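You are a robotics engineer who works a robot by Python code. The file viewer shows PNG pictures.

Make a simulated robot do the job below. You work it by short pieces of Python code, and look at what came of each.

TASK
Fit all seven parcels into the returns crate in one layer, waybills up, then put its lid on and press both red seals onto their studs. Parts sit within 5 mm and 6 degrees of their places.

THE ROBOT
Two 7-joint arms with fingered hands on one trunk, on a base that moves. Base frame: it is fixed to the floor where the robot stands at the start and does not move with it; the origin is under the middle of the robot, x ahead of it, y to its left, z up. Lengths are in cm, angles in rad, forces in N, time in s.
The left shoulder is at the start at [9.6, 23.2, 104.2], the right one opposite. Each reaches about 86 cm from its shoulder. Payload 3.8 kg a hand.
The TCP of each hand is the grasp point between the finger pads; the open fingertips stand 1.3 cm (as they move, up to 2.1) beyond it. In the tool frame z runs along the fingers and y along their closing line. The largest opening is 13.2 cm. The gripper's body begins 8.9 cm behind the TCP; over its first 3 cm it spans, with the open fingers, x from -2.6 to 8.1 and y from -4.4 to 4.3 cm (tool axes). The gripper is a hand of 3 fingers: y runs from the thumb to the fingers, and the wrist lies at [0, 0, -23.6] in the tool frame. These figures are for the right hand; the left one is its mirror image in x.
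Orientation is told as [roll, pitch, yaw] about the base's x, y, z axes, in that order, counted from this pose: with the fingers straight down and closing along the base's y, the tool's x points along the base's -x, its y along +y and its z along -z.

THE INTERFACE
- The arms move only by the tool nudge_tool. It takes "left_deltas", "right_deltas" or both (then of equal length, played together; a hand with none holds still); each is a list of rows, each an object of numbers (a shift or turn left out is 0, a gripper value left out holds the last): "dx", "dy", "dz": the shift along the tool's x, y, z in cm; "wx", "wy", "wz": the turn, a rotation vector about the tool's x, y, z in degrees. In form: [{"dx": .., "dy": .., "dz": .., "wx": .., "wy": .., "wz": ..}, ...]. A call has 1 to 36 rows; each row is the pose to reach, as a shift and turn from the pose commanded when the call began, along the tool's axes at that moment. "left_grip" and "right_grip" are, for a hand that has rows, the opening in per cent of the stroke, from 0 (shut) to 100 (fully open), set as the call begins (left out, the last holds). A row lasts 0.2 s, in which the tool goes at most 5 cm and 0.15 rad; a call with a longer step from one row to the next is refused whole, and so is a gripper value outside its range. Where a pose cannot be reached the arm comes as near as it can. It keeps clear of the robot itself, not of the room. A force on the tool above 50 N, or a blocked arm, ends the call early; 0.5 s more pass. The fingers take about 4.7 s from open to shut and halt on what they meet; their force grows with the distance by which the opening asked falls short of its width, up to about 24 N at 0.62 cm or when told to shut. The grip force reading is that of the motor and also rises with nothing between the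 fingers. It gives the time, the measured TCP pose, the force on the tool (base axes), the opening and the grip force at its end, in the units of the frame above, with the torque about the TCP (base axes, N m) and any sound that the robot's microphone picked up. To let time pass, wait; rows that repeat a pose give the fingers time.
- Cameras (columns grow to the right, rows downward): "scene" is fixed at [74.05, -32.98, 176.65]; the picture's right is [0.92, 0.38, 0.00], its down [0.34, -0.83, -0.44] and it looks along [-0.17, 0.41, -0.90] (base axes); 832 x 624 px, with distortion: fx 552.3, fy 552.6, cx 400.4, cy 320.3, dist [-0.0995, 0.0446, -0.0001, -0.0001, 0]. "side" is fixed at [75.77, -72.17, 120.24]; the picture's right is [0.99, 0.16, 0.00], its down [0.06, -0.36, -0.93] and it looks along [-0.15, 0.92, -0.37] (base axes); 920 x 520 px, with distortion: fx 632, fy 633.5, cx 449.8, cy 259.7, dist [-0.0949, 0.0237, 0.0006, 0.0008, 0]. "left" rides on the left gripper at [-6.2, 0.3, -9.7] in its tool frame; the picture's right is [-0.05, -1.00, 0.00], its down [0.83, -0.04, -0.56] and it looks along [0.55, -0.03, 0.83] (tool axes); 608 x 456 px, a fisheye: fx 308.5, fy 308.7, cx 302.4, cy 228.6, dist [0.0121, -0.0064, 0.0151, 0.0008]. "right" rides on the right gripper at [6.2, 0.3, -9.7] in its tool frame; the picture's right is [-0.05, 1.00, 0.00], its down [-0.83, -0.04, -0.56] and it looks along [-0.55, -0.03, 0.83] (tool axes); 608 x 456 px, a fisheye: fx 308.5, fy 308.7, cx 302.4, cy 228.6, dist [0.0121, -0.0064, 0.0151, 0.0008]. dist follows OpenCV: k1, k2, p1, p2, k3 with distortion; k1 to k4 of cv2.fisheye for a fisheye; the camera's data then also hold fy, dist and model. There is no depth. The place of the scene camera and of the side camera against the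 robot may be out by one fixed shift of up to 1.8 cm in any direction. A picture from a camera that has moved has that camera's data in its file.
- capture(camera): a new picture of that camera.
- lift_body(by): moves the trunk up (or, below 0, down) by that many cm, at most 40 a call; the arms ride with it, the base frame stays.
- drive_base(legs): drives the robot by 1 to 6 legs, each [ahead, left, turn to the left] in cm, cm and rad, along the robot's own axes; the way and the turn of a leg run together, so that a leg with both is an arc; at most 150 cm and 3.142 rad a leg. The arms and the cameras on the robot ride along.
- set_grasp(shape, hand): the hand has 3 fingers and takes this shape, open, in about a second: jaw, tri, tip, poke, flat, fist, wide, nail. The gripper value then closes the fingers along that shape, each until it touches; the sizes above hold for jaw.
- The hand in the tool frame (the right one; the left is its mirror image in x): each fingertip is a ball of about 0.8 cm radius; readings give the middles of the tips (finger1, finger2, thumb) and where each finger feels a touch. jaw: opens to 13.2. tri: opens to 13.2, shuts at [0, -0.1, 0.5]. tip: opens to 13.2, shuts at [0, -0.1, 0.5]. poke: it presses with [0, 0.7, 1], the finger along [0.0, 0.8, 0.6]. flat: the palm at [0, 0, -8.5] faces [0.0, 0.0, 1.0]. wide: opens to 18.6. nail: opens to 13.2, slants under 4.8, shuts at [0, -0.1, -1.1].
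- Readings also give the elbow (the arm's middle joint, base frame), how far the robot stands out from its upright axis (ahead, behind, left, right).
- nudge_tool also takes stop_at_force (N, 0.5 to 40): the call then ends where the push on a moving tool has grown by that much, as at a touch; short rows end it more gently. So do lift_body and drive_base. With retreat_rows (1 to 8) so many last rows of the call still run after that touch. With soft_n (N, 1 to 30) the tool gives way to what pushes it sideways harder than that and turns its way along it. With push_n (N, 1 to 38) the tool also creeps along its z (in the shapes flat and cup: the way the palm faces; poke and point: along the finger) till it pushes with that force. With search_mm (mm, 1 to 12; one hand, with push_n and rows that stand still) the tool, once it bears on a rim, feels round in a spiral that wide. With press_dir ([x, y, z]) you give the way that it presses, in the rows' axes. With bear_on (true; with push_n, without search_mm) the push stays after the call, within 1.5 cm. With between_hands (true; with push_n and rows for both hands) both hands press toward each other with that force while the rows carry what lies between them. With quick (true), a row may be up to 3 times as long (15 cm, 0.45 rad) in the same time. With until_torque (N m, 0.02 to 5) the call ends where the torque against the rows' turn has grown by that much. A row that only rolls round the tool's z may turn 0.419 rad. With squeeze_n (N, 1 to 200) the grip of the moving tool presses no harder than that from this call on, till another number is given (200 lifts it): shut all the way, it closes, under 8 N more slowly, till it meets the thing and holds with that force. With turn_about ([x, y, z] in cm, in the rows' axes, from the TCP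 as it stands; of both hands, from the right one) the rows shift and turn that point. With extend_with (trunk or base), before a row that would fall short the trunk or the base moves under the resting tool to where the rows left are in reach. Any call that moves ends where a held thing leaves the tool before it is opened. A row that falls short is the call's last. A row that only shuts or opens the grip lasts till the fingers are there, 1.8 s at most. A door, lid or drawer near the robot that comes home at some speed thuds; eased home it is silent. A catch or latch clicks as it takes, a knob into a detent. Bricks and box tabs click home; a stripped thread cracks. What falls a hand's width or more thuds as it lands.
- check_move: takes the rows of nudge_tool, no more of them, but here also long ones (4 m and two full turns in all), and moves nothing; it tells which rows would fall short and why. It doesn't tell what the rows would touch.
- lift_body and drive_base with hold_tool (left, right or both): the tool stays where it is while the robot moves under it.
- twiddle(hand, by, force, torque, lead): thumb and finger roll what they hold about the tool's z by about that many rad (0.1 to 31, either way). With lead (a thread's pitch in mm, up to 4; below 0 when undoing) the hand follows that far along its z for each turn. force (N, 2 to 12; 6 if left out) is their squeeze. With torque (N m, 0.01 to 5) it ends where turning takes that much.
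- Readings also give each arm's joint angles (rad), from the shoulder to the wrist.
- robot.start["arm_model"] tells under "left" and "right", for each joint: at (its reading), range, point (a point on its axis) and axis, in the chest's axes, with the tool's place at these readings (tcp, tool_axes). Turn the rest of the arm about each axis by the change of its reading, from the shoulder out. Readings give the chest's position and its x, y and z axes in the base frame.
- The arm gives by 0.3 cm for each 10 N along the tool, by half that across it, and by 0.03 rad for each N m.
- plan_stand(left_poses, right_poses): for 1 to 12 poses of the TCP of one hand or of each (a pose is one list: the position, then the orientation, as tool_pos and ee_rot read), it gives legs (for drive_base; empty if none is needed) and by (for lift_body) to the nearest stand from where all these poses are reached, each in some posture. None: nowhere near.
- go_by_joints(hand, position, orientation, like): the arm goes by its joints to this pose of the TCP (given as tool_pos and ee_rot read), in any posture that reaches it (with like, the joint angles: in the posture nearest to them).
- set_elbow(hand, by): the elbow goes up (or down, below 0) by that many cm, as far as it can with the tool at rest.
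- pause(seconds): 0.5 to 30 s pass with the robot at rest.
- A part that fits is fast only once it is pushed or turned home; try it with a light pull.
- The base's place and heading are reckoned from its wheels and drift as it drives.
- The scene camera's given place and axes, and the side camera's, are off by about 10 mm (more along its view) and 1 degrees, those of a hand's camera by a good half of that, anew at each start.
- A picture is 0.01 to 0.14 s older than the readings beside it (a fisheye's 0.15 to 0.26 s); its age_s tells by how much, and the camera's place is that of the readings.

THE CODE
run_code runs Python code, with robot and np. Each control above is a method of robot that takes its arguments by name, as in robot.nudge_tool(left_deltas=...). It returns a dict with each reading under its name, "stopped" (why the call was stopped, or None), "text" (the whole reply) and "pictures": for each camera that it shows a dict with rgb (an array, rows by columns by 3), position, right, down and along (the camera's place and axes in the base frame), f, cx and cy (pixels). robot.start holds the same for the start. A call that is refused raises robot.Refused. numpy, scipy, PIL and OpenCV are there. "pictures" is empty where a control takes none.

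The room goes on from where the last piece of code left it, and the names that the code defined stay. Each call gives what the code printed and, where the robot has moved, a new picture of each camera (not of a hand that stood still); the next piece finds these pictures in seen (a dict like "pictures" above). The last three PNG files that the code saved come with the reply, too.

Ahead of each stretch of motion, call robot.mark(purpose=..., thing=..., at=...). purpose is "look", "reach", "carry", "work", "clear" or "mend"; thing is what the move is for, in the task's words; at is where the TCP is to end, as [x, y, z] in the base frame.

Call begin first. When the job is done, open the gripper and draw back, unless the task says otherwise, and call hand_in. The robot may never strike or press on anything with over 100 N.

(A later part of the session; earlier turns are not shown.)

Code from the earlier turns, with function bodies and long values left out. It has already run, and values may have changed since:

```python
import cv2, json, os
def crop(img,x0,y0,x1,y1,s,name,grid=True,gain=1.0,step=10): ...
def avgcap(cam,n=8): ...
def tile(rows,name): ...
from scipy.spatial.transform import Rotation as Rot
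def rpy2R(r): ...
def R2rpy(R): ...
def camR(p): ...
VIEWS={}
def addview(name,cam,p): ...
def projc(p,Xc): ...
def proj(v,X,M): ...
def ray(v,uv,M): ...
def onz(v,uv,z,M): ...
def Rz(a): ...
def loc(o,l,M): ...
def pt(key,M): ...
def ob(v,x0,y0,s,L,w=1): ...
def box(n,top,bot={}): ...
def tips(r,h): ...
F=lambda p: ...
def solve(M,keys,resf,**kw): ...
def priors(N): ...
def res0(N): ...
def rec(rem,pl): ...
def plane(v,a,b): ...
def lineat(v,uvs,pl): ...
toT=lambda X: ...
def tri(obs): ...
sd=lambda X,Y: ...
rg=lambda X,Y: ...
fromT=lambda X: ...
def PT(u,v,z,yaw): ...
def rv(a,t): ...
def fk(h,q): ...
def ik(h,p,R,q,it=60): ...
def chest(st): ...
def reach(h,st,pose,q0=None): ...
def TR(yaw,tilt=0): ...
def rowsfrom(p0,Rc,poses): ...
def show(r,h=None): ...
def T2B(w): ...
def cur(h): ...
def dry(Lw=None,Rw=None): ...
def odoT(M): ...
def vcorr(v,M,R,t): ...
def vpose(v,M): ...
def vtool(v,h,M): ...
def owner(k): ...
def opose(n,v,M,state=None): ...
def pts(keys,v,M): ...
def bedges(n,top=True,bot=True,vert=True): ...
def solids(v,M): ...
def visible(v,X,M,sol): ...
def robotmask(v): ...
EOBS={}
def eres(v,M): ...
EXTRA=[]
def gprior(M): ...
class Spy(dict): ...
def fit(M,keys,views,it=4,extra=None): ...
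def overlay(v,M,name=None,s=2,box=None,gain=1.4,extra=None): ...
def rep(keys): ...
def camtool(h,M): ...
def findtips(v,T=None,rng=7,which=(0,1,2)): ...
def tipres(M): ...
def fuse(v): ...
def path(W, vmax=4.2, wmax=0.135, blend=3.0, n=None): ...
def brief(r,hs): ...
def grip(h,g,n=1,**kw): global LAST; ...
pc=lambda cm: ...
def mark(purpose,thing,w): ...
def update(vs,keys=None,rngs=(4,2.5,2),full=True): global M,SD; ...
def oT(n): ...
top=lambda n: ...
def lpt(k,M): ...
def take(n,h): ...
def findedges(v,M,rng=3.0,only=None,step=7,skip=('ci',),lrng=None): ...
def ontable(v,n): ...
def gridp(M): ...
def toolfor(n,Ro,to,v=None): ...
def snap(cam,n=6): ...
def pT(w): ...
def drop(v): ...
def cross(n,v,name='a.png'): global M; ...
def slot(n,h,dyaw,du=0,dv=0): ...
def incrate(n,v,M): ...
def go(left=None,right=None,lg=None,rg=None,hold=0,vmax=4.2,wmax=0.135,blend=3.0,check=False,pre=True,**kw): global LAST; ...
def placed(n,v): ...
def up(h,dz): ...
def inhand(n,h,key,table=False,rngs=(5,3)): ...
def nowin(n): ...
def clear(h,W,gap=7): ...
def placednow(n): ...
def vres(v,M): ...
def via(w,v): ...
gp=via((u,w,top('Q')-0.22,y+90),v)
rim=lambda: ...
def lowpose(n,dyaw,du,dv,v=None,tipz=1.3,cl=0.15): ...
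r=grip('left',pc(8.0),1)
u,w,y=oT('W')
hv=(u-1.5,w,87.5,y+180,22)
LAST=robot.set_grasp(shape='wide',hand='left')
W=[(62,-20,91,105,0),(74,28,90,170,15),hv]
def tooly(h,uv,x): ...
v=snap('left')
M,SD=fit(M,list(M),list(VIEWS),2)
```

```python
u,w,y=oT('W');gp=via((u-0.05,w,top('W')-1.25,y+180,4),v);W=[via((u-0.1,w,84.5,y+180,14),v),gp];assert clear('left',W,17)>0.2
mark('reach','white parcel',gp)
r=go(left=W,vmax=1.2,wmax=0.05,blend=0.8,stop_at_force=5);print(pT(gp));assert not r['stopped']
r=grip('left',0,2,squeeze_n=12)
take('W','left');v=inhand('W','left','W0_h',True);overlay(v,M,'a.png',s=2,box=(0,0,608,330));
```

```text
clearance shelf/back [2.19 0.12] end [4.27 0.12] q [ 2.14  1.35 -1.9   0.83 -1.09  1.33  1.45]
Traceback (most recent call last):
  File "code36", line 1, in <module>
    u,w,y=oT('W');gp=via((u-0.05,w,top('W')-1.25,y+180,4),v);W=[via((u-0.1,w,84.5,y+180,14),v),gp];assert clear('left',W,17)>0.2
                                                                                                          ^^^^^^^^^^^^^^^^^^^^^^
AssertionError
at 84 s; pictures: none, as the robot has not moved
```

```python
gp=via((u-0.08,w,top('W')-1.25,y+180,6),v);W=[via((u-0.1,w,84.5,y+180,15),v),gp];assert clear('left',W,17)>0.3
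mark('reach','white parcel',gp)
r=go(left=W,vmax=1.2,wmax=0.05,blend=0.8,stop_at_force=5);print(pT(gp));assert not r['stopped']
r=grip('left',0,2,squeeze_n=12)
take('W','left');v=inhand('W','left','W0_h',True);overlay(v,M,'a.png',s=2,box=(0,0,608,330));
```

```text
clearance shelf/back [2.32 0.55] end [4.42 0.55] q [ 2.15  1.39 -1.9   0.9  -1.1   1.29  1.48]
t87.3 left T [82.77 39.2  81.89] rpy [  0.     6.19 179.66] F [-0.57 -0.64 -0.7 ] tq [-0.01, 0.02, 0.01] gap 16.98 ff 0.0 elb [ 51.  35. 109.]
   stopped: None {"left joints allow a turn about the tool's z of": [4.538, -1.571]}
[ 82.78  39.27  82.06  -0.09   5.98 179.75]
t88.9 left T [82.82 39.23 82.01] rpy [ -0.11   6.47 179.84] F [ 0.7  -1.24  3.8 ] tq [-0.11, -0.08, -0.01] gap 15.94 ff 12.2 elb [ 51.  35. 110.]
   stopped: None {'left_mean force': [0.29, -0.44, 1.2], 'left_touch': [[-1.14, 7.67, -1.6], [1.12, 7.7, -1.3], [-0.01, -7.58, -1.41]], 'right_mean force': [0.1, 0.07, -0.12], "left joints allow a turn about the tool's z of": [4.538, -1.571]}
   tips [[-1.25, 8.56, -0.2], [1.19, 8.48, -0.16], [-0.03, -8.49, -0.23]]
edges [212] med [0.26]
edges [210] med [0.26]
W0_h [-0.62  0.06  3.72] [ 0.16 -5.49 -0.11] sd [0.02 0.03 0.04]
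v_left36 [ 0.15 -0.05 -0.15] [-0.02  0.61 -0.01] sd [0.05 0.06 0.04]
at 89 s; pictures: scene, left, side, a.png
```

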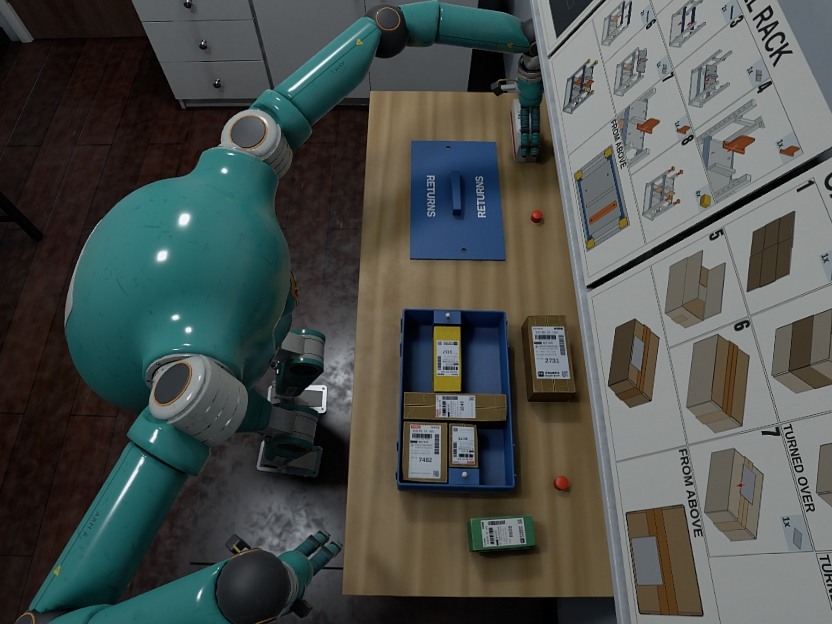

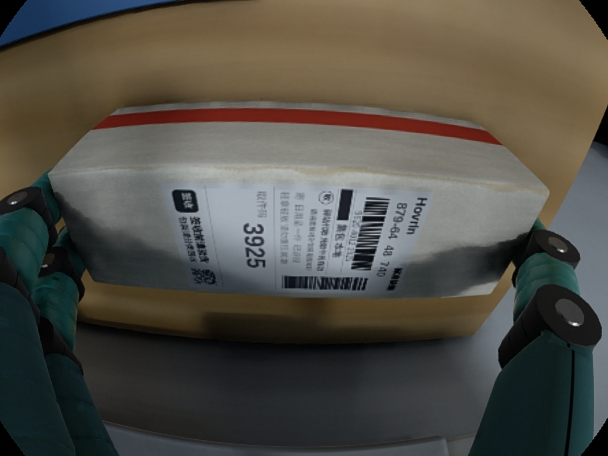

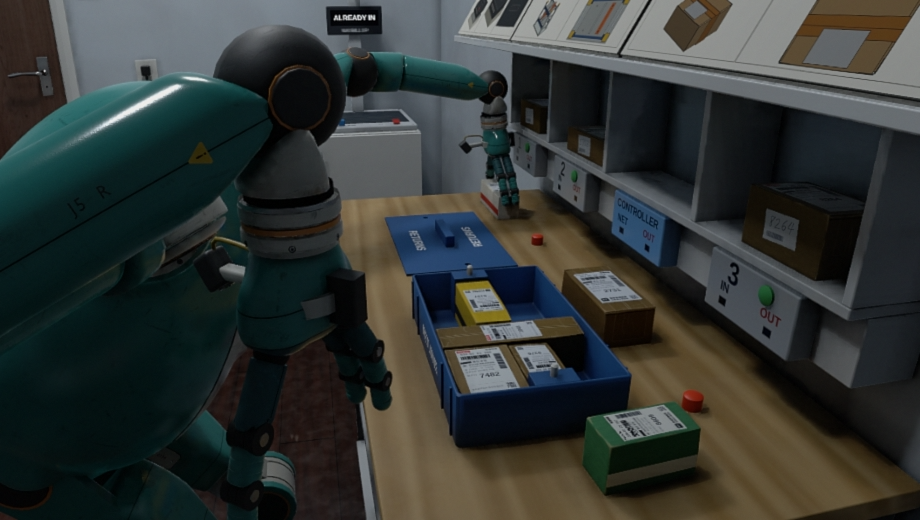

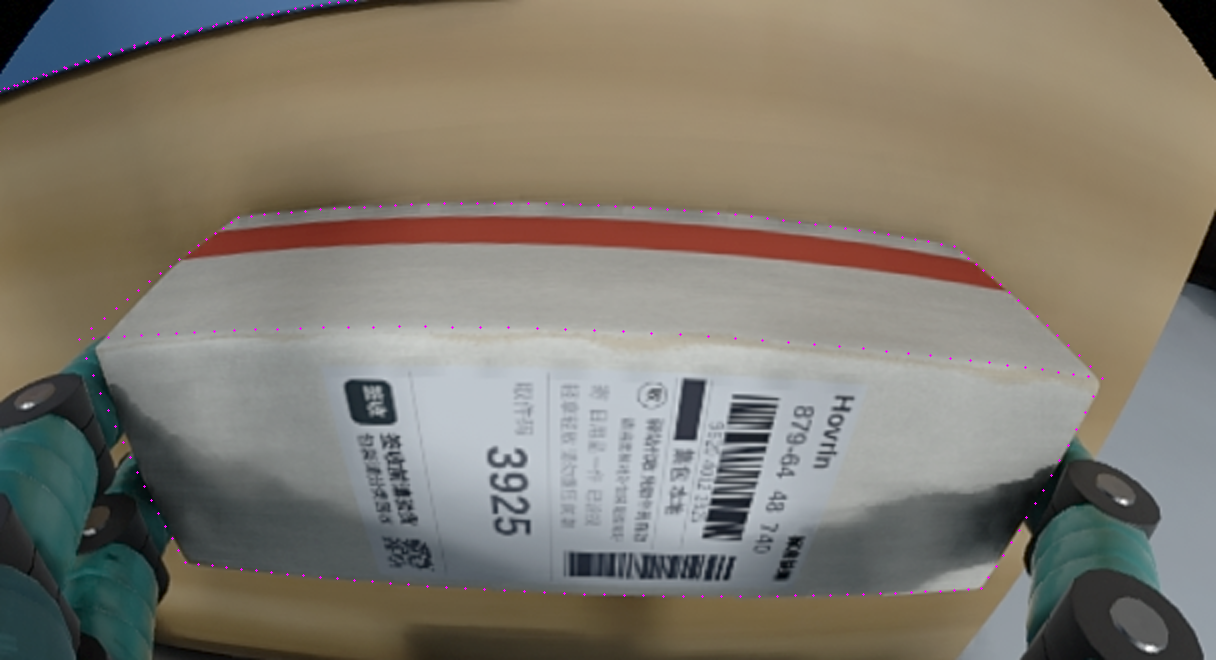

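```python
for x in('left35','left36'):VIEWS[x]['skip']=['lid'];M['v_'+x][3:]=0
ob(v,0,0,2,box('W',{'--':(95,347),'-+':(1101,385),'++':(983,590),'+-':(188,565)},{'--':(236,218),'-+':(965,250)}),0.35)
update(['left35','left36'],rngs=(4,2.5));rep(['W0_h','v_left36','v_left35'])
hv=toolfor('W',*slot('W',7.4,180,du=0.05,dv=0.0));q=pT(hv);print(q)
mark('carry','white parcel',hv)
p,R=cur('left');r=go(left=[(p+fromT([-0.6,0,1.3]),R)],vmax=1,hold=2)
v=inhand('W','left','W1_h')
assert abs(M['W1_h'][2]-M['W0_h'][2])<0.2
W=[(80.8,38.5,85.3,179,15),(76,36,88,174,18),(67,20,92,120,8),(60,-5,93,45,0),(q[0],q[1],92.3,q[5],-5),hv];assert clear('left',W,15)>0.5
go(left=W,hold=2,blend=2,vmax=4,wmax=0.135)
v=inhand('W','left','W2_h');cross('W',v);print(nowin('W'));overlay(v,M,'b.png',s=1.5);
```

```text
edges [154, 192] med [0.41, 0.3]
W0_h [-0.62  0.05  3.72] [ 0.14 -5.5  -0.09] sd [0.02 0.03 0.04]
v_left36 [ 0.1  -0.06 -0.15] [-0.02  0.61  0.  ] sd [0.07 0.07 0.04]
v_left35 [-0.14 -0.23 -0.  ] [ 0.   -0.04 -0.03] sd [0.04 0.04 0.02]
[ 57.92 -18.59  89.66   0.14   5.5   -0.65]
t90.4 left T [82.15 39.11 83.05] rpy [ -0.23   6.3  179.89] F [ 0.35  0.08 -3.1 ] tq [0.02, 0.01, 0.01] gap 15.81 ff 11.9 elb [ 50.  35. 111.]
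   stopped: None {'left_mean force': [-0.04, -0.32, -1.02], 'left_touch': [[-1.19, 7.66, -1.48], [1.14, 7.62, -1.16], [-0.03, -7.73, -1.38]], 'right_mean force': [0.4, 0.06, 0.14], "left joints allow a turn about the tool's z of": [4.538, -1.571]}
edges [225] med [0.24]
edges [223] med [0.21]
W1_h [-0.63  0.03  3.78] [ 0.4  -5.45 -0.13] sd [0.02 0.04 0.04]
v_left37 [-0.03 -0.01 -0.  ] [-0.    0.   -0.06] sd [0.04 0.07 0.07]
clearance shelf/back [2.55 1.59] end [13.3  20.18] q [ 2.43  0.65 -1.46  1.76 -1.12  1.46  0.04]
Traceback (most recent call last):
  File "code38", line 10, in <module>
    go(left=W,hold=2,blend=2,vmax=4,wmax=0.135)
    ~~^^^^^^^^^^^^^^^^^^^^^^^^^^^^^^^^^^^^^^^^^
  File "code24", line 22, in go
    if not tx.startswith('every row'): raise RuntimeError(tx)
                                       ^^^^^^^^^^^^^^^^^^^^^^
RuntimeError: left hand would fall short: row 28, 29, 30, 31 (row 28: joint 1, 7 at its end (1 is at the shoulder); short by 0.9 cm and 3.211 rad; another posture of the arm reaches the last pose; with extend_with the robot looks for a place from which the rows are in reach)
at 90 s; pictures: scene, left, side
```

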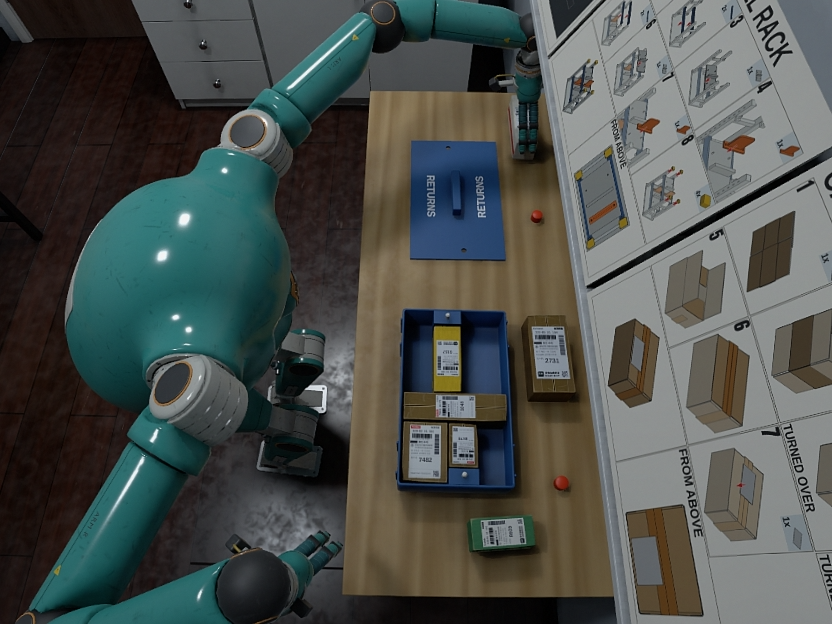

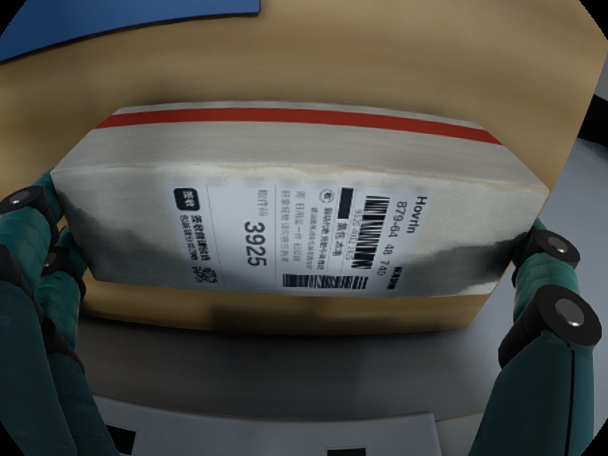

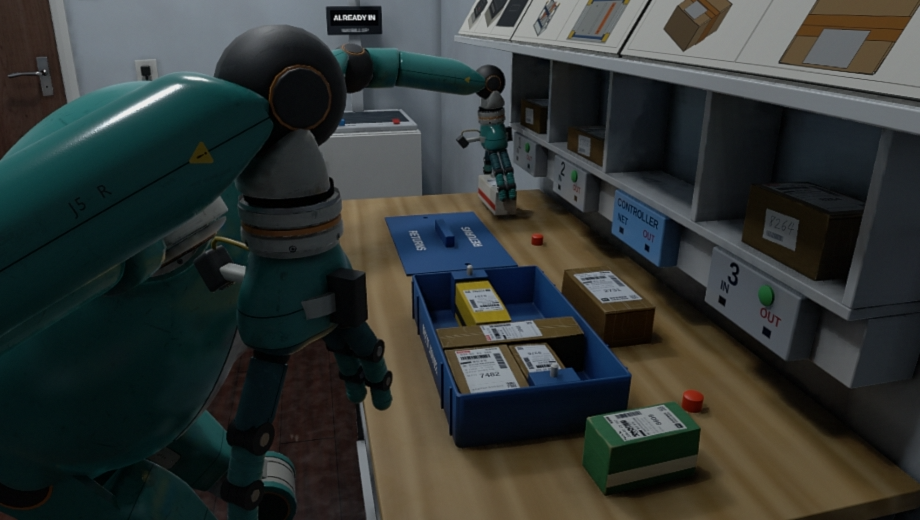

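```python
EXTRA.pop()
def rowsfrom(p0,Rc,poses):
    out=[];prev=np.zeros(3)
    for p,R in poses:
        d=Rc.T@(p-p0);w=np.degrees(Rot.from_matrix(Rc.T@R).as_rotvec());a=np.linalg.norm(w)
        if a>90 and np.linalg.norm(w*(a-360)/a-prev)<np.linalg.norm(w-prev):w=w*(a-360)/a
        prev=w;out.append(dict(dx=float(d[0]),dy=float(d[1]),dz=float(d[2]),wx=float(w[0]),wy=float(w[1]),wz=float(w[2])))
    return out
hv=toolfor('W',*slot('W',7.5,181.5,du=0.05,dv=0.0));q=pT(hv);print(q)
W=[(80.8,38.5,85.3,179,15),(76,36,88,174,18),(67,20,92,120,8),(60,-5,93,45,0),(q[0],q[1],92.3,q[5]+1,-5),hv];assert clear('left',W,15)>0.5
go(left=W,hold=2,blend=2,vmax=4,wmax=0.135)
v=inhand('W','left','W2_h');cross('W',v);print(nowin('W'));overlay(v,M,'b.png',s=2,box=(0,0,608,330));
```

```text
[ 57.92 -18.6   89.82   0.39   5.45   0.81]
clearance shelf/back [2.55 1.59] end [13.36 20.18] q [ 2.44  0.65 -1.47  1.76 -1.11  1.46  0.07]
t96.5 left T [ 57.66 -18.46  89.86] rpy [0.34 5.67 0.83] F [-0.07 -0.72 -1.  ] tq [-0.01, 0.0, -0.02] gap 15.85 ff 11.9 elb [ 59.  11. 115.]
   stopped: None {'left_mean force': [-0.46, -0.06, -2.03], 'left_touch': [[-1.2, 7.59, -1.44], [1.16, 7.63, -1.16], [0.02, -7.67, -1.43]], 'right_mean force': [0.06, -0.34, -0.27], "left joints allow a turn about the tool's z of": [3.142, -3.316]}
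edges [480] med [0.44]
edges [478] med [0.27]
W2_h [-0.7  -0.01  3.77] [ 0.31 -6.99 -0.12] sd [0.02 0.04 0.04]
v_left38 [-0.02 -0.04  0.04] [ 0.03  0.07 -0.1 ] sd [0.03 0.03 0.02]
hand cam [-0.14  0.06  7.59] [-178.58   -1.22    0.18]  fixed cams [-0.24 -0.07  7.56] [-178.44   -1.06    0.31]
(array([-0.18,  0.09,  7.55]), array([-178.48,   -1.32,    0.07]))
at 97 s; pictures: scene, left, side, a.png, b.png
```

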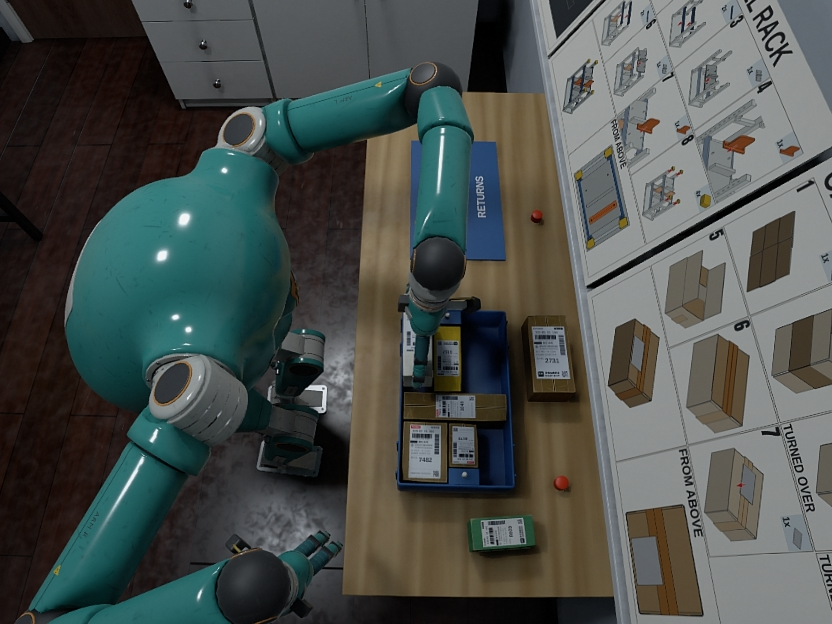

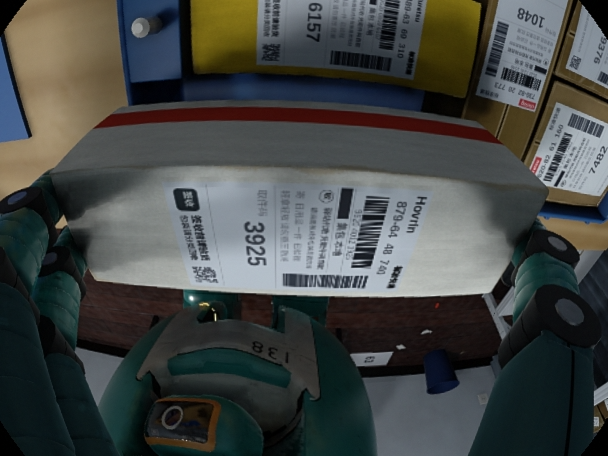

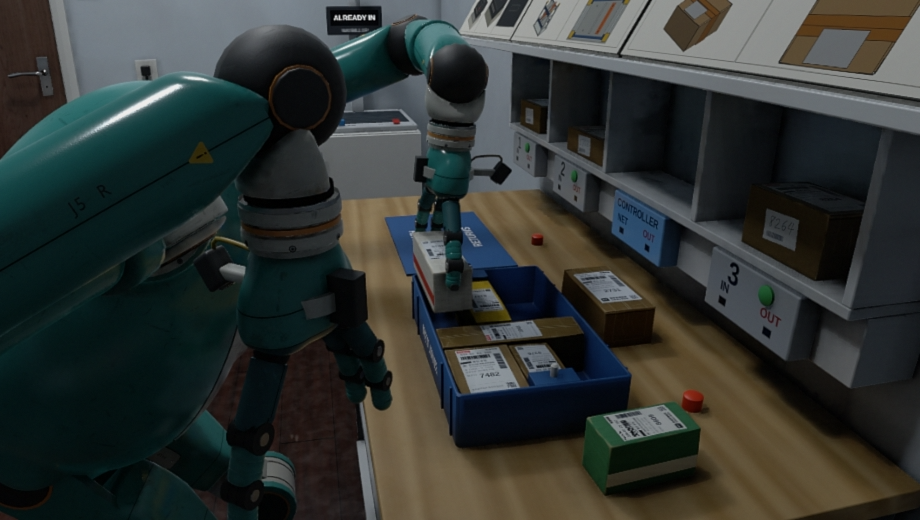

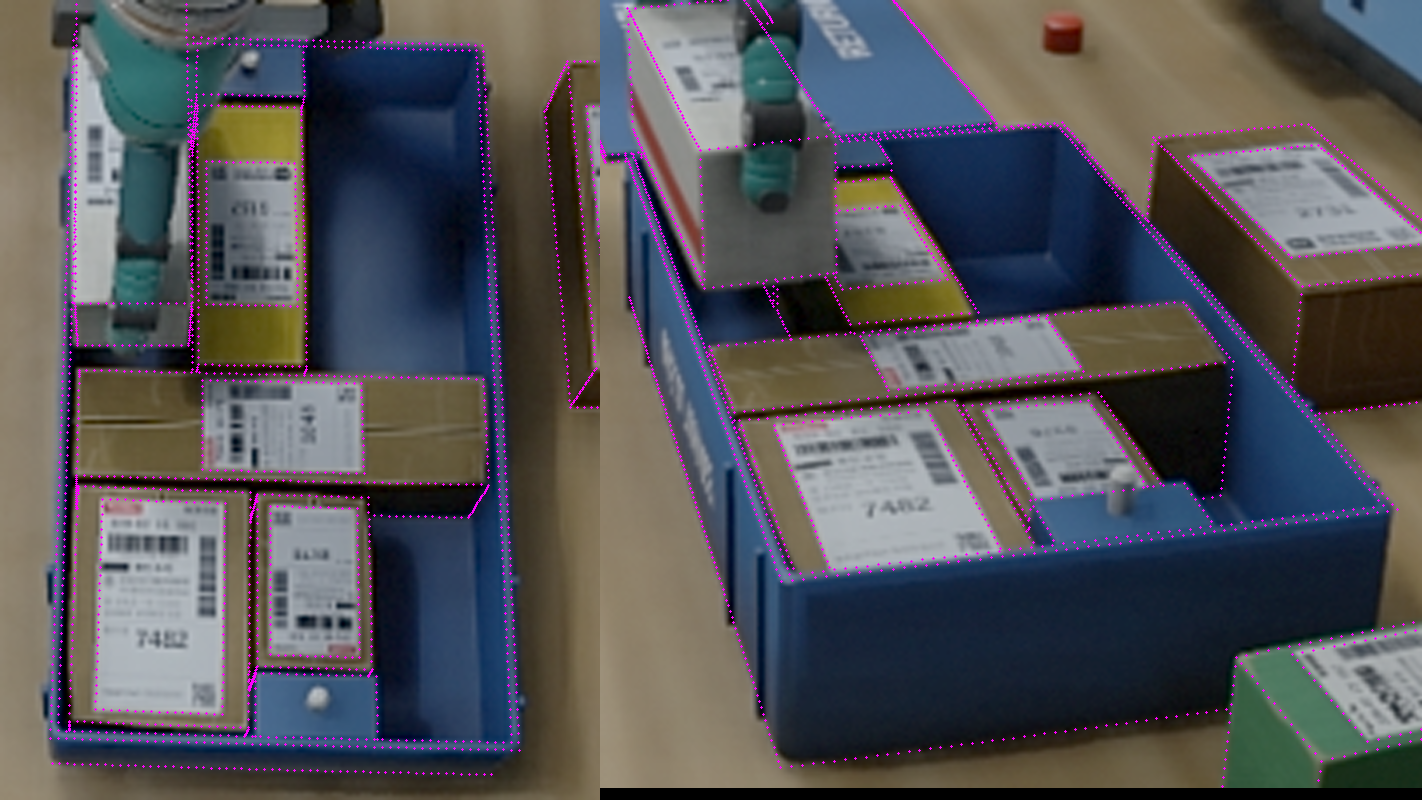

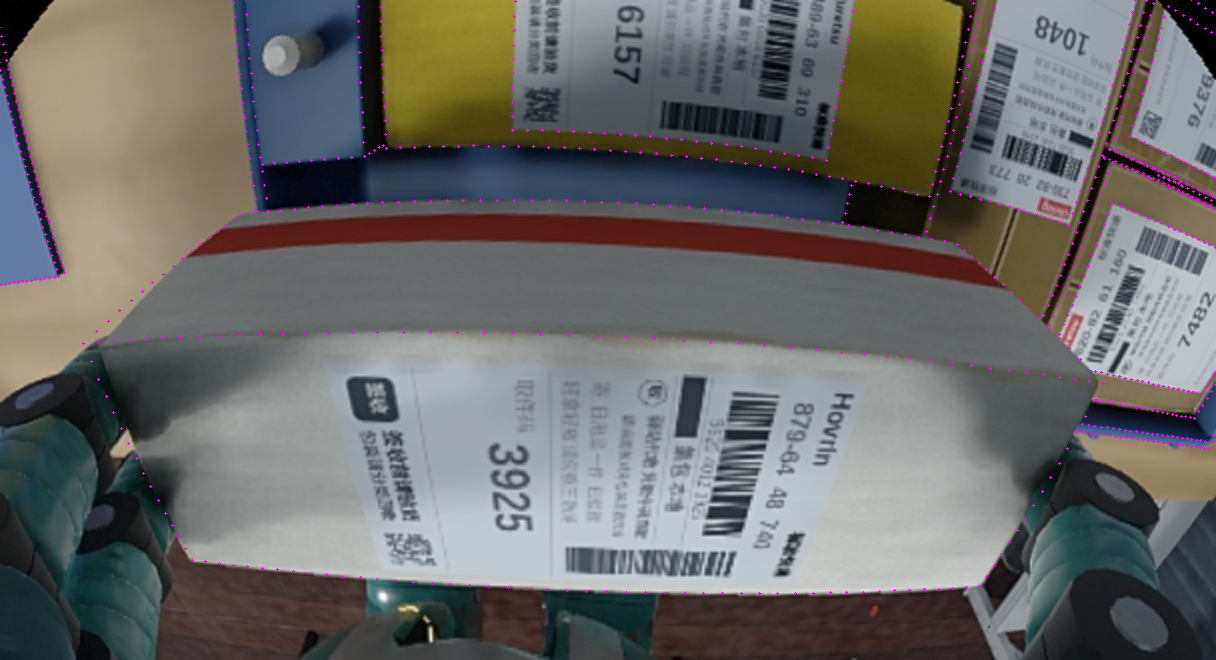

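```python
end=lowpose('W',180,0.07,0.06,tipz=0.85,cl=0.1)
mark('carry','white parcel',end)
r=go(left=[toolfor('W',*slot('W',6.65,180,0.05,0.06))],vmax=0.5,wmax=0.02,blend=0.15);e=nowin('W');print(e)
assert abs(e[0][0]-0.07)<0.25 and abs(e[0][1]-0.06)<0.25
r=go(left=[toolfor('W',*slot('W',6.35,180,0.07*.6+.4*e[0][0],0.06*.6+.4*e[0][1])),lowpose('W',180,0.07*.6+.4*e[0][0],0.06*.6+.4*e[0][1],tipz=0.85,cl=0.1)],vmax=0.4,wmax=0.02,blend=0.1,stop_at_force=2.5)
print(nowin('W'),LAST['left_fingertips'])
```

```text
left to slide 3.28
t97.7 left T [ 58.03 -18.49  89.17] rpy [ 0.34  6.82 -0.83] F [-0.09 -0.5  -1.6 ] tq [0.0, 0.0, 0.01] gap 15.85 ff 11.7 elb [ 60.  11. 115.]
   stopped: None {'left_touch': [[-1.2, 7.56, -1.49], [1.08, 7.57, -1.22], [0.07, -7.67, -1.41]], "left joints allow a turn about the tool's z of": [3.142, -3.316]}
(array([0.12, 0.06, 6.86]), array([179.86,  -0.18,   0.03]))
left to slide 3.28
t100.3 left T [ 57.97 -18.55  85.52] rpy [ 0.34  6.82 -0.83] F [-0.07 -0.19 -1.4 ] tq [0.04, -0.01, -0.04] gap 15.85 ff 12.1 elb [ 60.  11. 114.]
   stopped: None {'left_touch': [[-1.17, 7.58, -1.46], [1.1, 7.64, -1.17], [0.07, -7.71, -1.43]], "left joints allow a turn about the tool's z of": [3.142, -3.491]}
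(array([ 0.07, -0.01,  3.21]), array([179.86,  -0.18,   0.03])) [[-1.25, 8.56, -0.2], [1.13, 8.39, -0.13], [-0.03, -8.49, -0.23]]
at 100 s; pictures: scene, left, side
```

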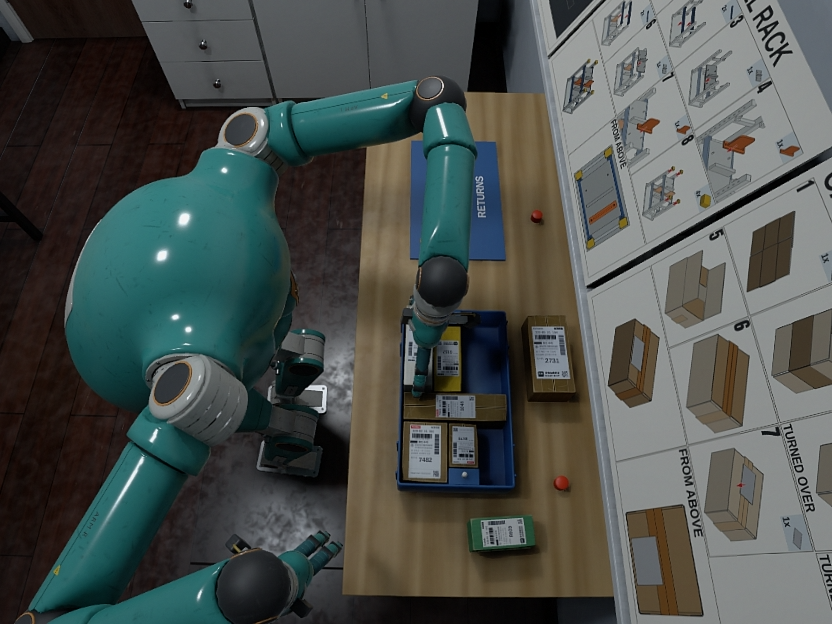

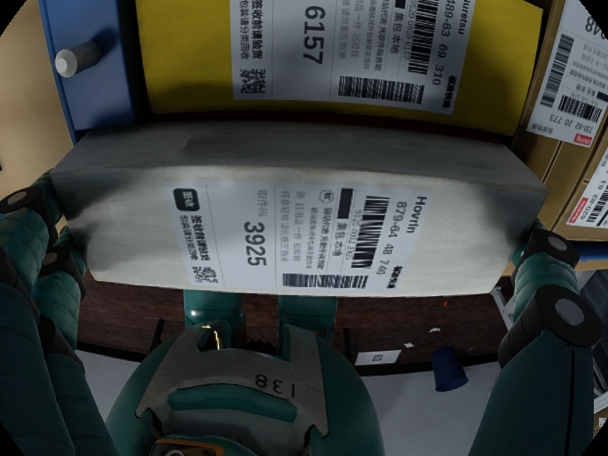

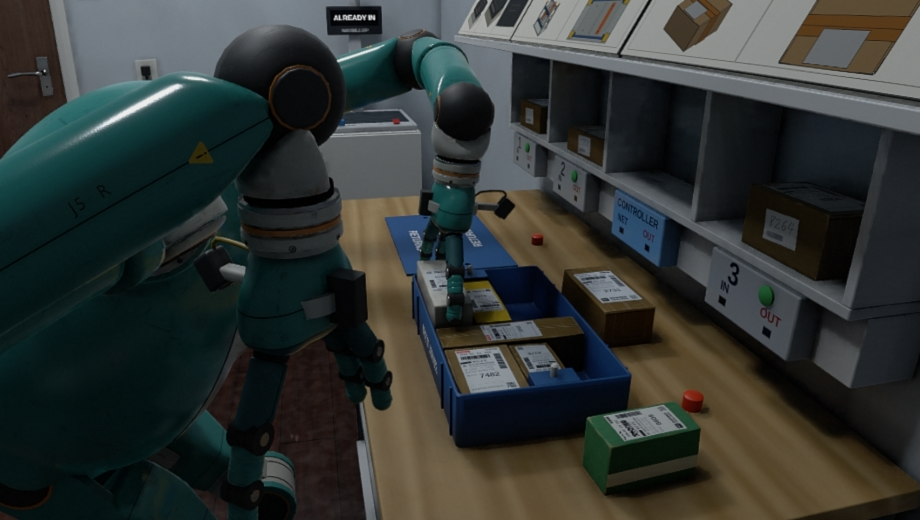

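```python
def other(r): print([l for l in r['text'].split('\n') if not l.startswith(('left','right','chest','trunk','robot','stands','time','stops so'))])
placednow('W')
mark('clear','white parcel',up('left',4));r=grip('left',100*16.9/18.6,1);other(r)
go(left=[up('left',4.5)],vmax=3)
v=snap('left');update([v],['W_p'],rngs=(6,4),full=False);update([v],rngs=(2.5,));print([(n,incrate(n,v,M)[0][:2],incrate(n,v,M)[1][:1]) for n in 'LYSQW']);overlay(v,M,'a.png',s=1.5,box=(0,0,608,300))
u,w,y=oT('lid');hl=(u,w,88,y+90)
u,w,y=oT('G');hv=(u,w,88.3,y)
mark('reach','lid',hl)
LAST=robot.set_grasp(shape='jaw',hand='left')
WR=[(u-4,w-1,91,y-5),hv];assert clear('right',WR)>1.2
mark('reach','green parcel',hv)
go(left=[(65,15,91,80),hl],right=WR,lg=pc(4.2),rg=pc(7.0),hold=1)
v=snap('right');vl=snap('left');update([v,vl],rngs=(5,3,2));rep(['G','lid','v_'+v,'v_'+vl,'cam_right']);overlay(v,M,'b.png',s=1.5);
```

```text
t101.4 left T [ 58.   -18.47  85.53] rpy [ 0.34  6.82 -0.83] F [-0.13 -0.06  0.7 ] tq [-0.01, 0.02, -0.02] gap 16.98 ff 0.0 elb [ 60.  11. 114.]
   stopped: None {'left_mean force': [0.0, -0.04, -0.77], 'right_mean force': [-0.09, 0.05, -0.32], "left joints allow a turn about the tool's z of": [3.142, -3.491]}
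   tips [[-1.18, 9.22, -0.56], [1.15, 9.25, -0.78], [-0.05, -9.3, -0.87]]
[]
t102.5 left T [ 58.1  -18.59  90.01] rpy [ 0.29  6.76 -0.77] F [ 0.97 -0.27 -0.7 ] tq [-0.01, 0.02, 0.0] gap 16.98 ff 0.2 elb [ 59.  11. 115.]
   stopped: None {"left joints allow a turn about the tool's z of": [3.142, -3.316]}
edges [504] med [0.39]
edges [491] med [0.32]
[('L', array([0.05, 0.21]), array([-89.86])), ('Y', array([0.02, 0.01]), array([90.38])), ('S', array([0.05, 0.17]), array([-0.14])), ('Q', array([0.18, 0.25]), array([-0.44])), ('W', array([-0.06, -0.35]), array([-179.09]))]
clearance shelf/back [ 2.4  11.06] end [ 2.4  11.06] q [ 2.39  1.54 -1.83  1.63  1.9  -1.47 -1.15]
t106.9 left T [66.34 21.25 88.06] rpy [ 0.23  0.11 90.39] F [0.59 0.41 0.  ] tq [-0.03, 0.0, -0.03] gap 4.23 ff 0.1 elb [ 43.  39. 113.]
t106.9 right T [ 71.89 -49.39  88.38] rpy [0.29 0.23 4.67] F [-0.26  0.42  0.4 ] tq [-0.01, 0.0, 0.0] gap 6.98 ff 0.1 elb [ 45. -62. 112.]
   stopped: None {"left joints allow a turn about the tool's z of": [3.665, -2.269], "right joints allow a turn about the tool's z of": [4.189, -1.745]}
edges [369, 229] med [0.42, 0.28]
G [ 71.9  -49.42] 4.33 [9.94 4.76 5.71] sd [0.03 0.03]
lid [66.25 21.04] 0.35 [20.01 33.04  0.4  -1.31  1.29 14.31] sd [0.02 0.02]
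v_right42 [ 0.02  0.02 -0.12] [ 0.01  0.02 -0.01] sd [0.03 0.03 0.03]
v_left43 [-0.11 -0.13 -0.05] [ 0.34 -0.11 -0.23] sd [0.03 0.03 0.02]
cam_right [ 0.24 -0.49 -0.2 ] [-0.32  0.48 -0.15] sd [0.03 0.03 0.04]
at 107 s; pictures: scene, right, left, side, a.png, b.png
```

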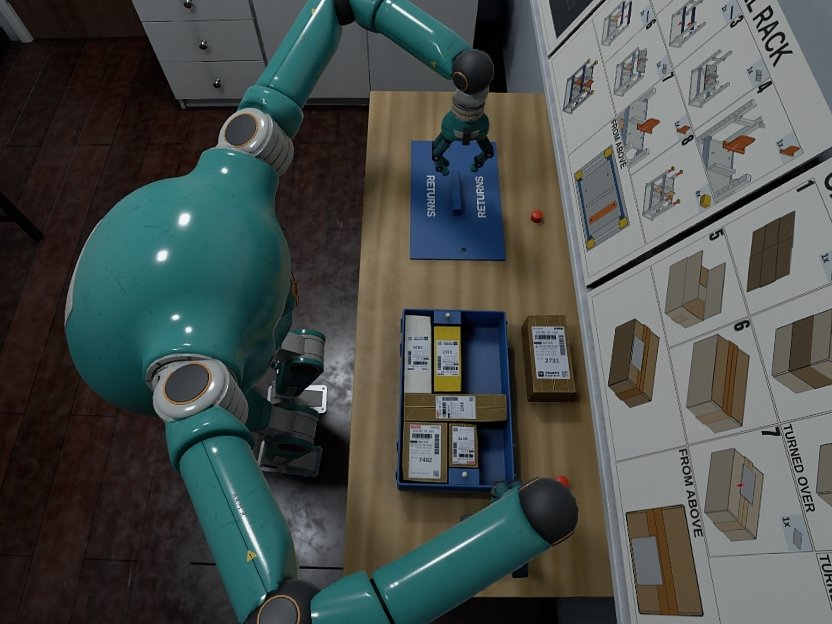

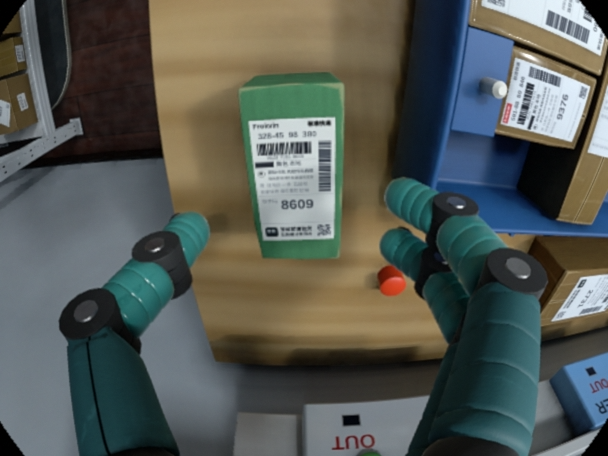

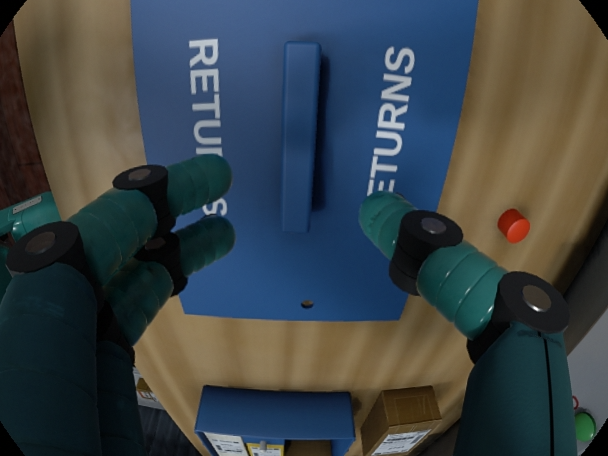

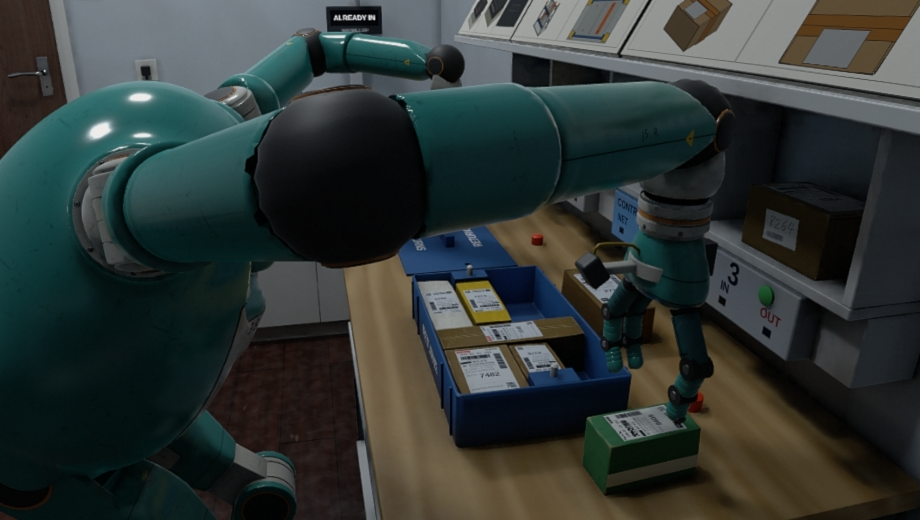

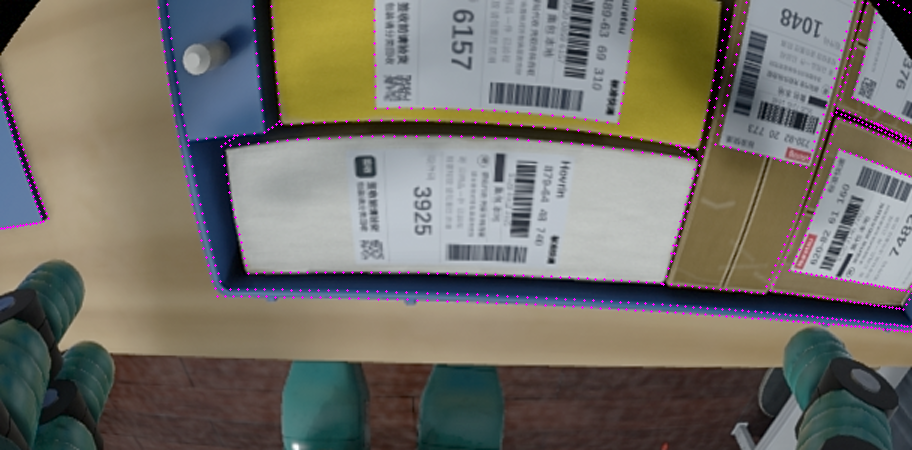

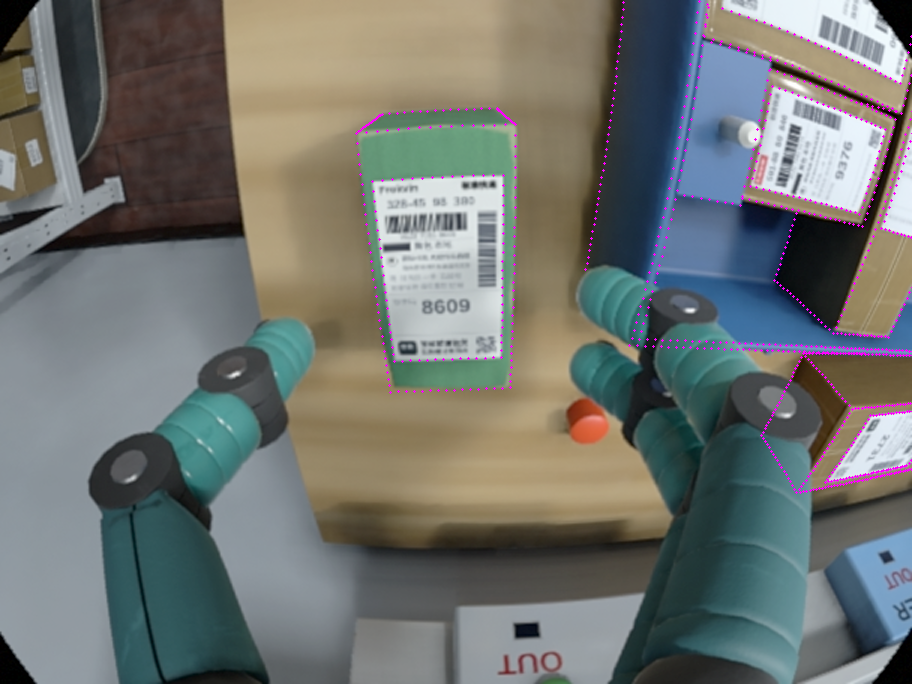

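```python
u,w,y=oT('G');gp=via((u,w,top('G')-0.22,y),v)
mark('reach','green parcel',gp)
go(right=[via((u,w,86.5,y),v),gp],vmax=2,wmax=0.06,blend=1)
print(pT(gp))
r=grip('right',0,1,squeeze_n=10)
assert 4.2<r['right_finger_gap']<4.9
take('G','right');v=inhand('G','right','G0_h',True)
print('tip depth',M['G'][5]-M['G0_h'][2]+np.array(LAST['right_fingertips'])[:,2])
assert M['G'][5]-M['G0_h'][2]>0.0
hv=toolfor('G',*slot('G',7.3,-90,du=-0.05,dv=0.24));q=pT(hv);print(q)
W=[(u-0.3,w,93,y,3),(q[0],q[1],93,q[5],3),hv];assert clear('right',W,4.5)>1.5
mark('carry','green parcel',hv)
go(right=W,hold=2,blend=2,vmax=3.6)
v=inhand('G','right','G1_h');cross('G',v,None);print(nowin('G'))
```

```text
t108.2 right T [ 71.75 -49.51  83.77] rpy [-0.23 -0.4   4.16] F [ 0.43 -0.81 -0.3 ] tq [-0.03, 0.03, -0.01] gap 6.98 ff 0.1 elb [ 45. -62. 111.]
   stopped: None {"right joints allow a turn about the tool's z of": [4.014, -1.92]}
[ 71.93 -49.37  83.63  -0.02   0.06   4.33]
t109.6 right T [ 71.76 -49.53  83.75] rpy [-0.23 -0.4   4.16] F [-0.52 -0.23  1.  ] tq [0.01, -0.01, -0.03] gap 4.52 ff 10.4 elb [ 45. -62. 111.]
   stopped: None {'left_mean force': [-0.04, -0.05, 0.02], 'right_mean force': [-0.11, 0.11, -0.16], 'right_touch': [[1.05, 2.48, 0.54], [-1.21, 2.53, 0.47], [0.01, -2.44, 0.45]], "right joints allow a turn about the tool's z of": [4.014, -1.92]}
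   tips [[1.14, 3.08, 0.49], [-1.12, 3.09, 0.54], [0.01, -3.12, 0.35]]
edges [276] med [0.38]
edges [271] med [0.36]
G0_h [-0.03  0.06  5.56] [-0.06  0.63 -0.04] sd [0.03 0.03 0.04]
v_right44 [ 0.07  0.02 -0.03] [-0.05  0.03 -0.05] sd [0.03 0.03 0.03]
tip depth [0.64 0.69 0.5 ]
[ 70.96 -36.66  91.36  -0.06  -0.63 -90.63]
clearance shelf/back [ 2.92 11.08] end [ 2.92 11.09] q [ 2.37  1.34 -1.61  1.74  1.91 -1.55  0.87]
t113.7 right T [ 71.13 -36.63  91.37] rpy [ -0.4   -0.23 -90.61] F [-1.02 -0.14 -0.9 ] tq [-0.03, 0.02, -0.03] gap 4.49 ff 10.1 elb [ 49. -57. 115.]
   stopped: None {'left_mean force': [-0.1, 0.14, 0.02], 'right_mean force': [0.21, -0.38, -0.97], 'right_touch': [[1.07, 2.46, 0.51], [-1.25, 2.58, 0.49], [0.03, -2.43, 0.41]], "right joints allow a turn about the tool's z of": [2.094, -3.84]}
edges [491] med [0.58]
edges [482] med [0.52]
G1_h [-0.02  0.19  5.47] [-0.99  0.61 -0.17] sd [0.03 0.04 0.04]
v_right45 [-0.03  0.02 -0.03] [-0.1   0.05  0.11] sd [0.03 0.03 0.03]
hand cam [0.15 0.42 7.34] [-89.72  -0.53   0.28]  fixed cams [-0.04  0.39  7.33] [-89.62   0.3    0.77]
(array([0.2 , 0.32, 7.39]), array([-89.86,  -0.58,   0.39]))
at 114 s; pictures: scene, right, side
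```

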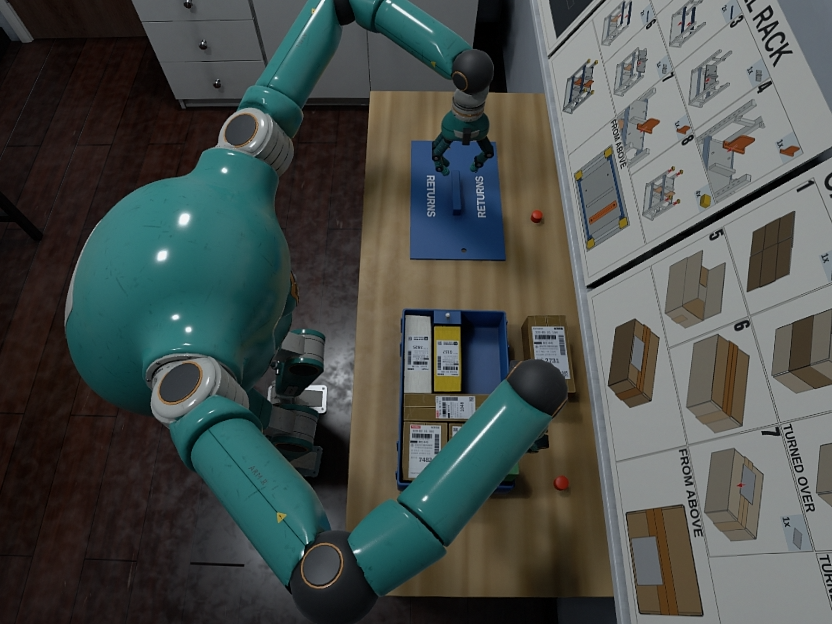

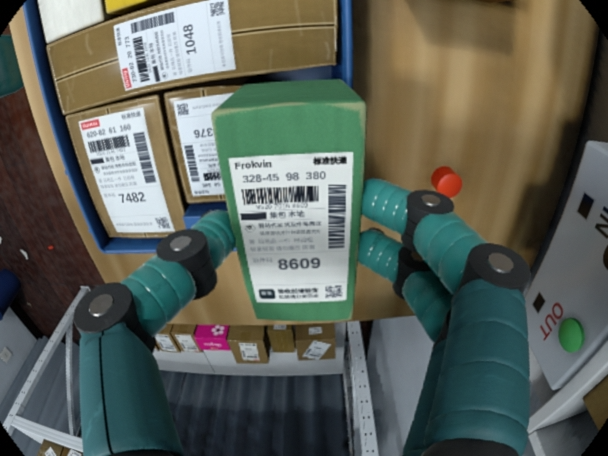

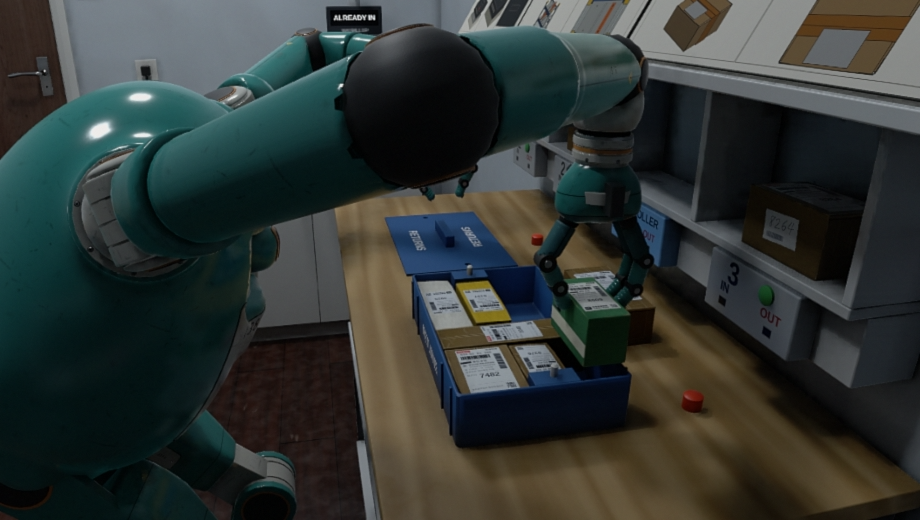

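```python
def insert(n,h,name,dyaw,du,dv,tipz=1.3,cl=0.1):
    mark('carry',name,lowpose(n,dyaw,du,dv,tipz=tipz,cl=cl))
    r=go(**{h:[toolfor(n,*slot(n,6.65,dyaw,du,dv))]},vmax=0.5,wmax=0.02,blend=0.15);e=nowin(n);print(e)
    assert abs(e[0][0]-du)<0.25 and abs(e[0][1]-dv)<0.28
    a,b=du*.6+.4*e[0][0],dv*.6+.4*e[0][1]
    r=go(**{h:[toolfor(n,*slot(n,6.35,dyaw,a,b)),lowpose(n,dyaw,a,b,tipz=tipz,cl=cl)]},vmax=0.4,wmax=0.02,blend=0.1,stop_at_force=2.5)
    print(nowin(n),LAST[h+'_fingertips']);return r
r=insert('G','right','green parcel',-90,0.05,0.2)
```

```text
left to slide 2.07
t114.8 right T [ 70.86 -36.52  90.65] rpy [ -0.74  -0.74 -90.55] F [-1.1   0.75 -0.8 ] tq [-0.01, 0.02, 0.0] gap 4.49 ff 10.6 elb [ 49. -57. 114.]
   stopped: None {'right_touch': [[1.1, 2.52, 0.42], [-1.19, 2.48, 0.41], [0.04, -2.4, 0.47]], "right joints allow a turn about the tool's z of": [2.094, -3.84]}
(array([-0.1 ,  0.38,  6.67]), array([-89.8 ,  -0.24,  -0.13]))
left to slide 2.07
t118.1 right T [ 71.16 -36.79  86.01] rpy [ -0.69  -0.97 -91.07] F [-0.21  0.83 -0.8 ] tq [0.04, 0.0, -0.02] gap 4.49 ff 10.0 elb [ 50. -57. 113.]
   stopped: None {'right_touch': [[1.0, 2.53, 0.54], [-1.16, 2.55, 0.61], [0.08, -2.43, 0.43]], "right joints allow a turn about the tool's z of": [2.094, -3.84]}
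(array([0.21, 0.09, 2.04]), array([-90.32,  -0.3 ,  -0.36])) [[1.14, 3.08, 0.49], [-1.12, 3.09, 0.54], [0.03, -3.01, 0.4]]
at 118 s; pictures: scene, right, side
```

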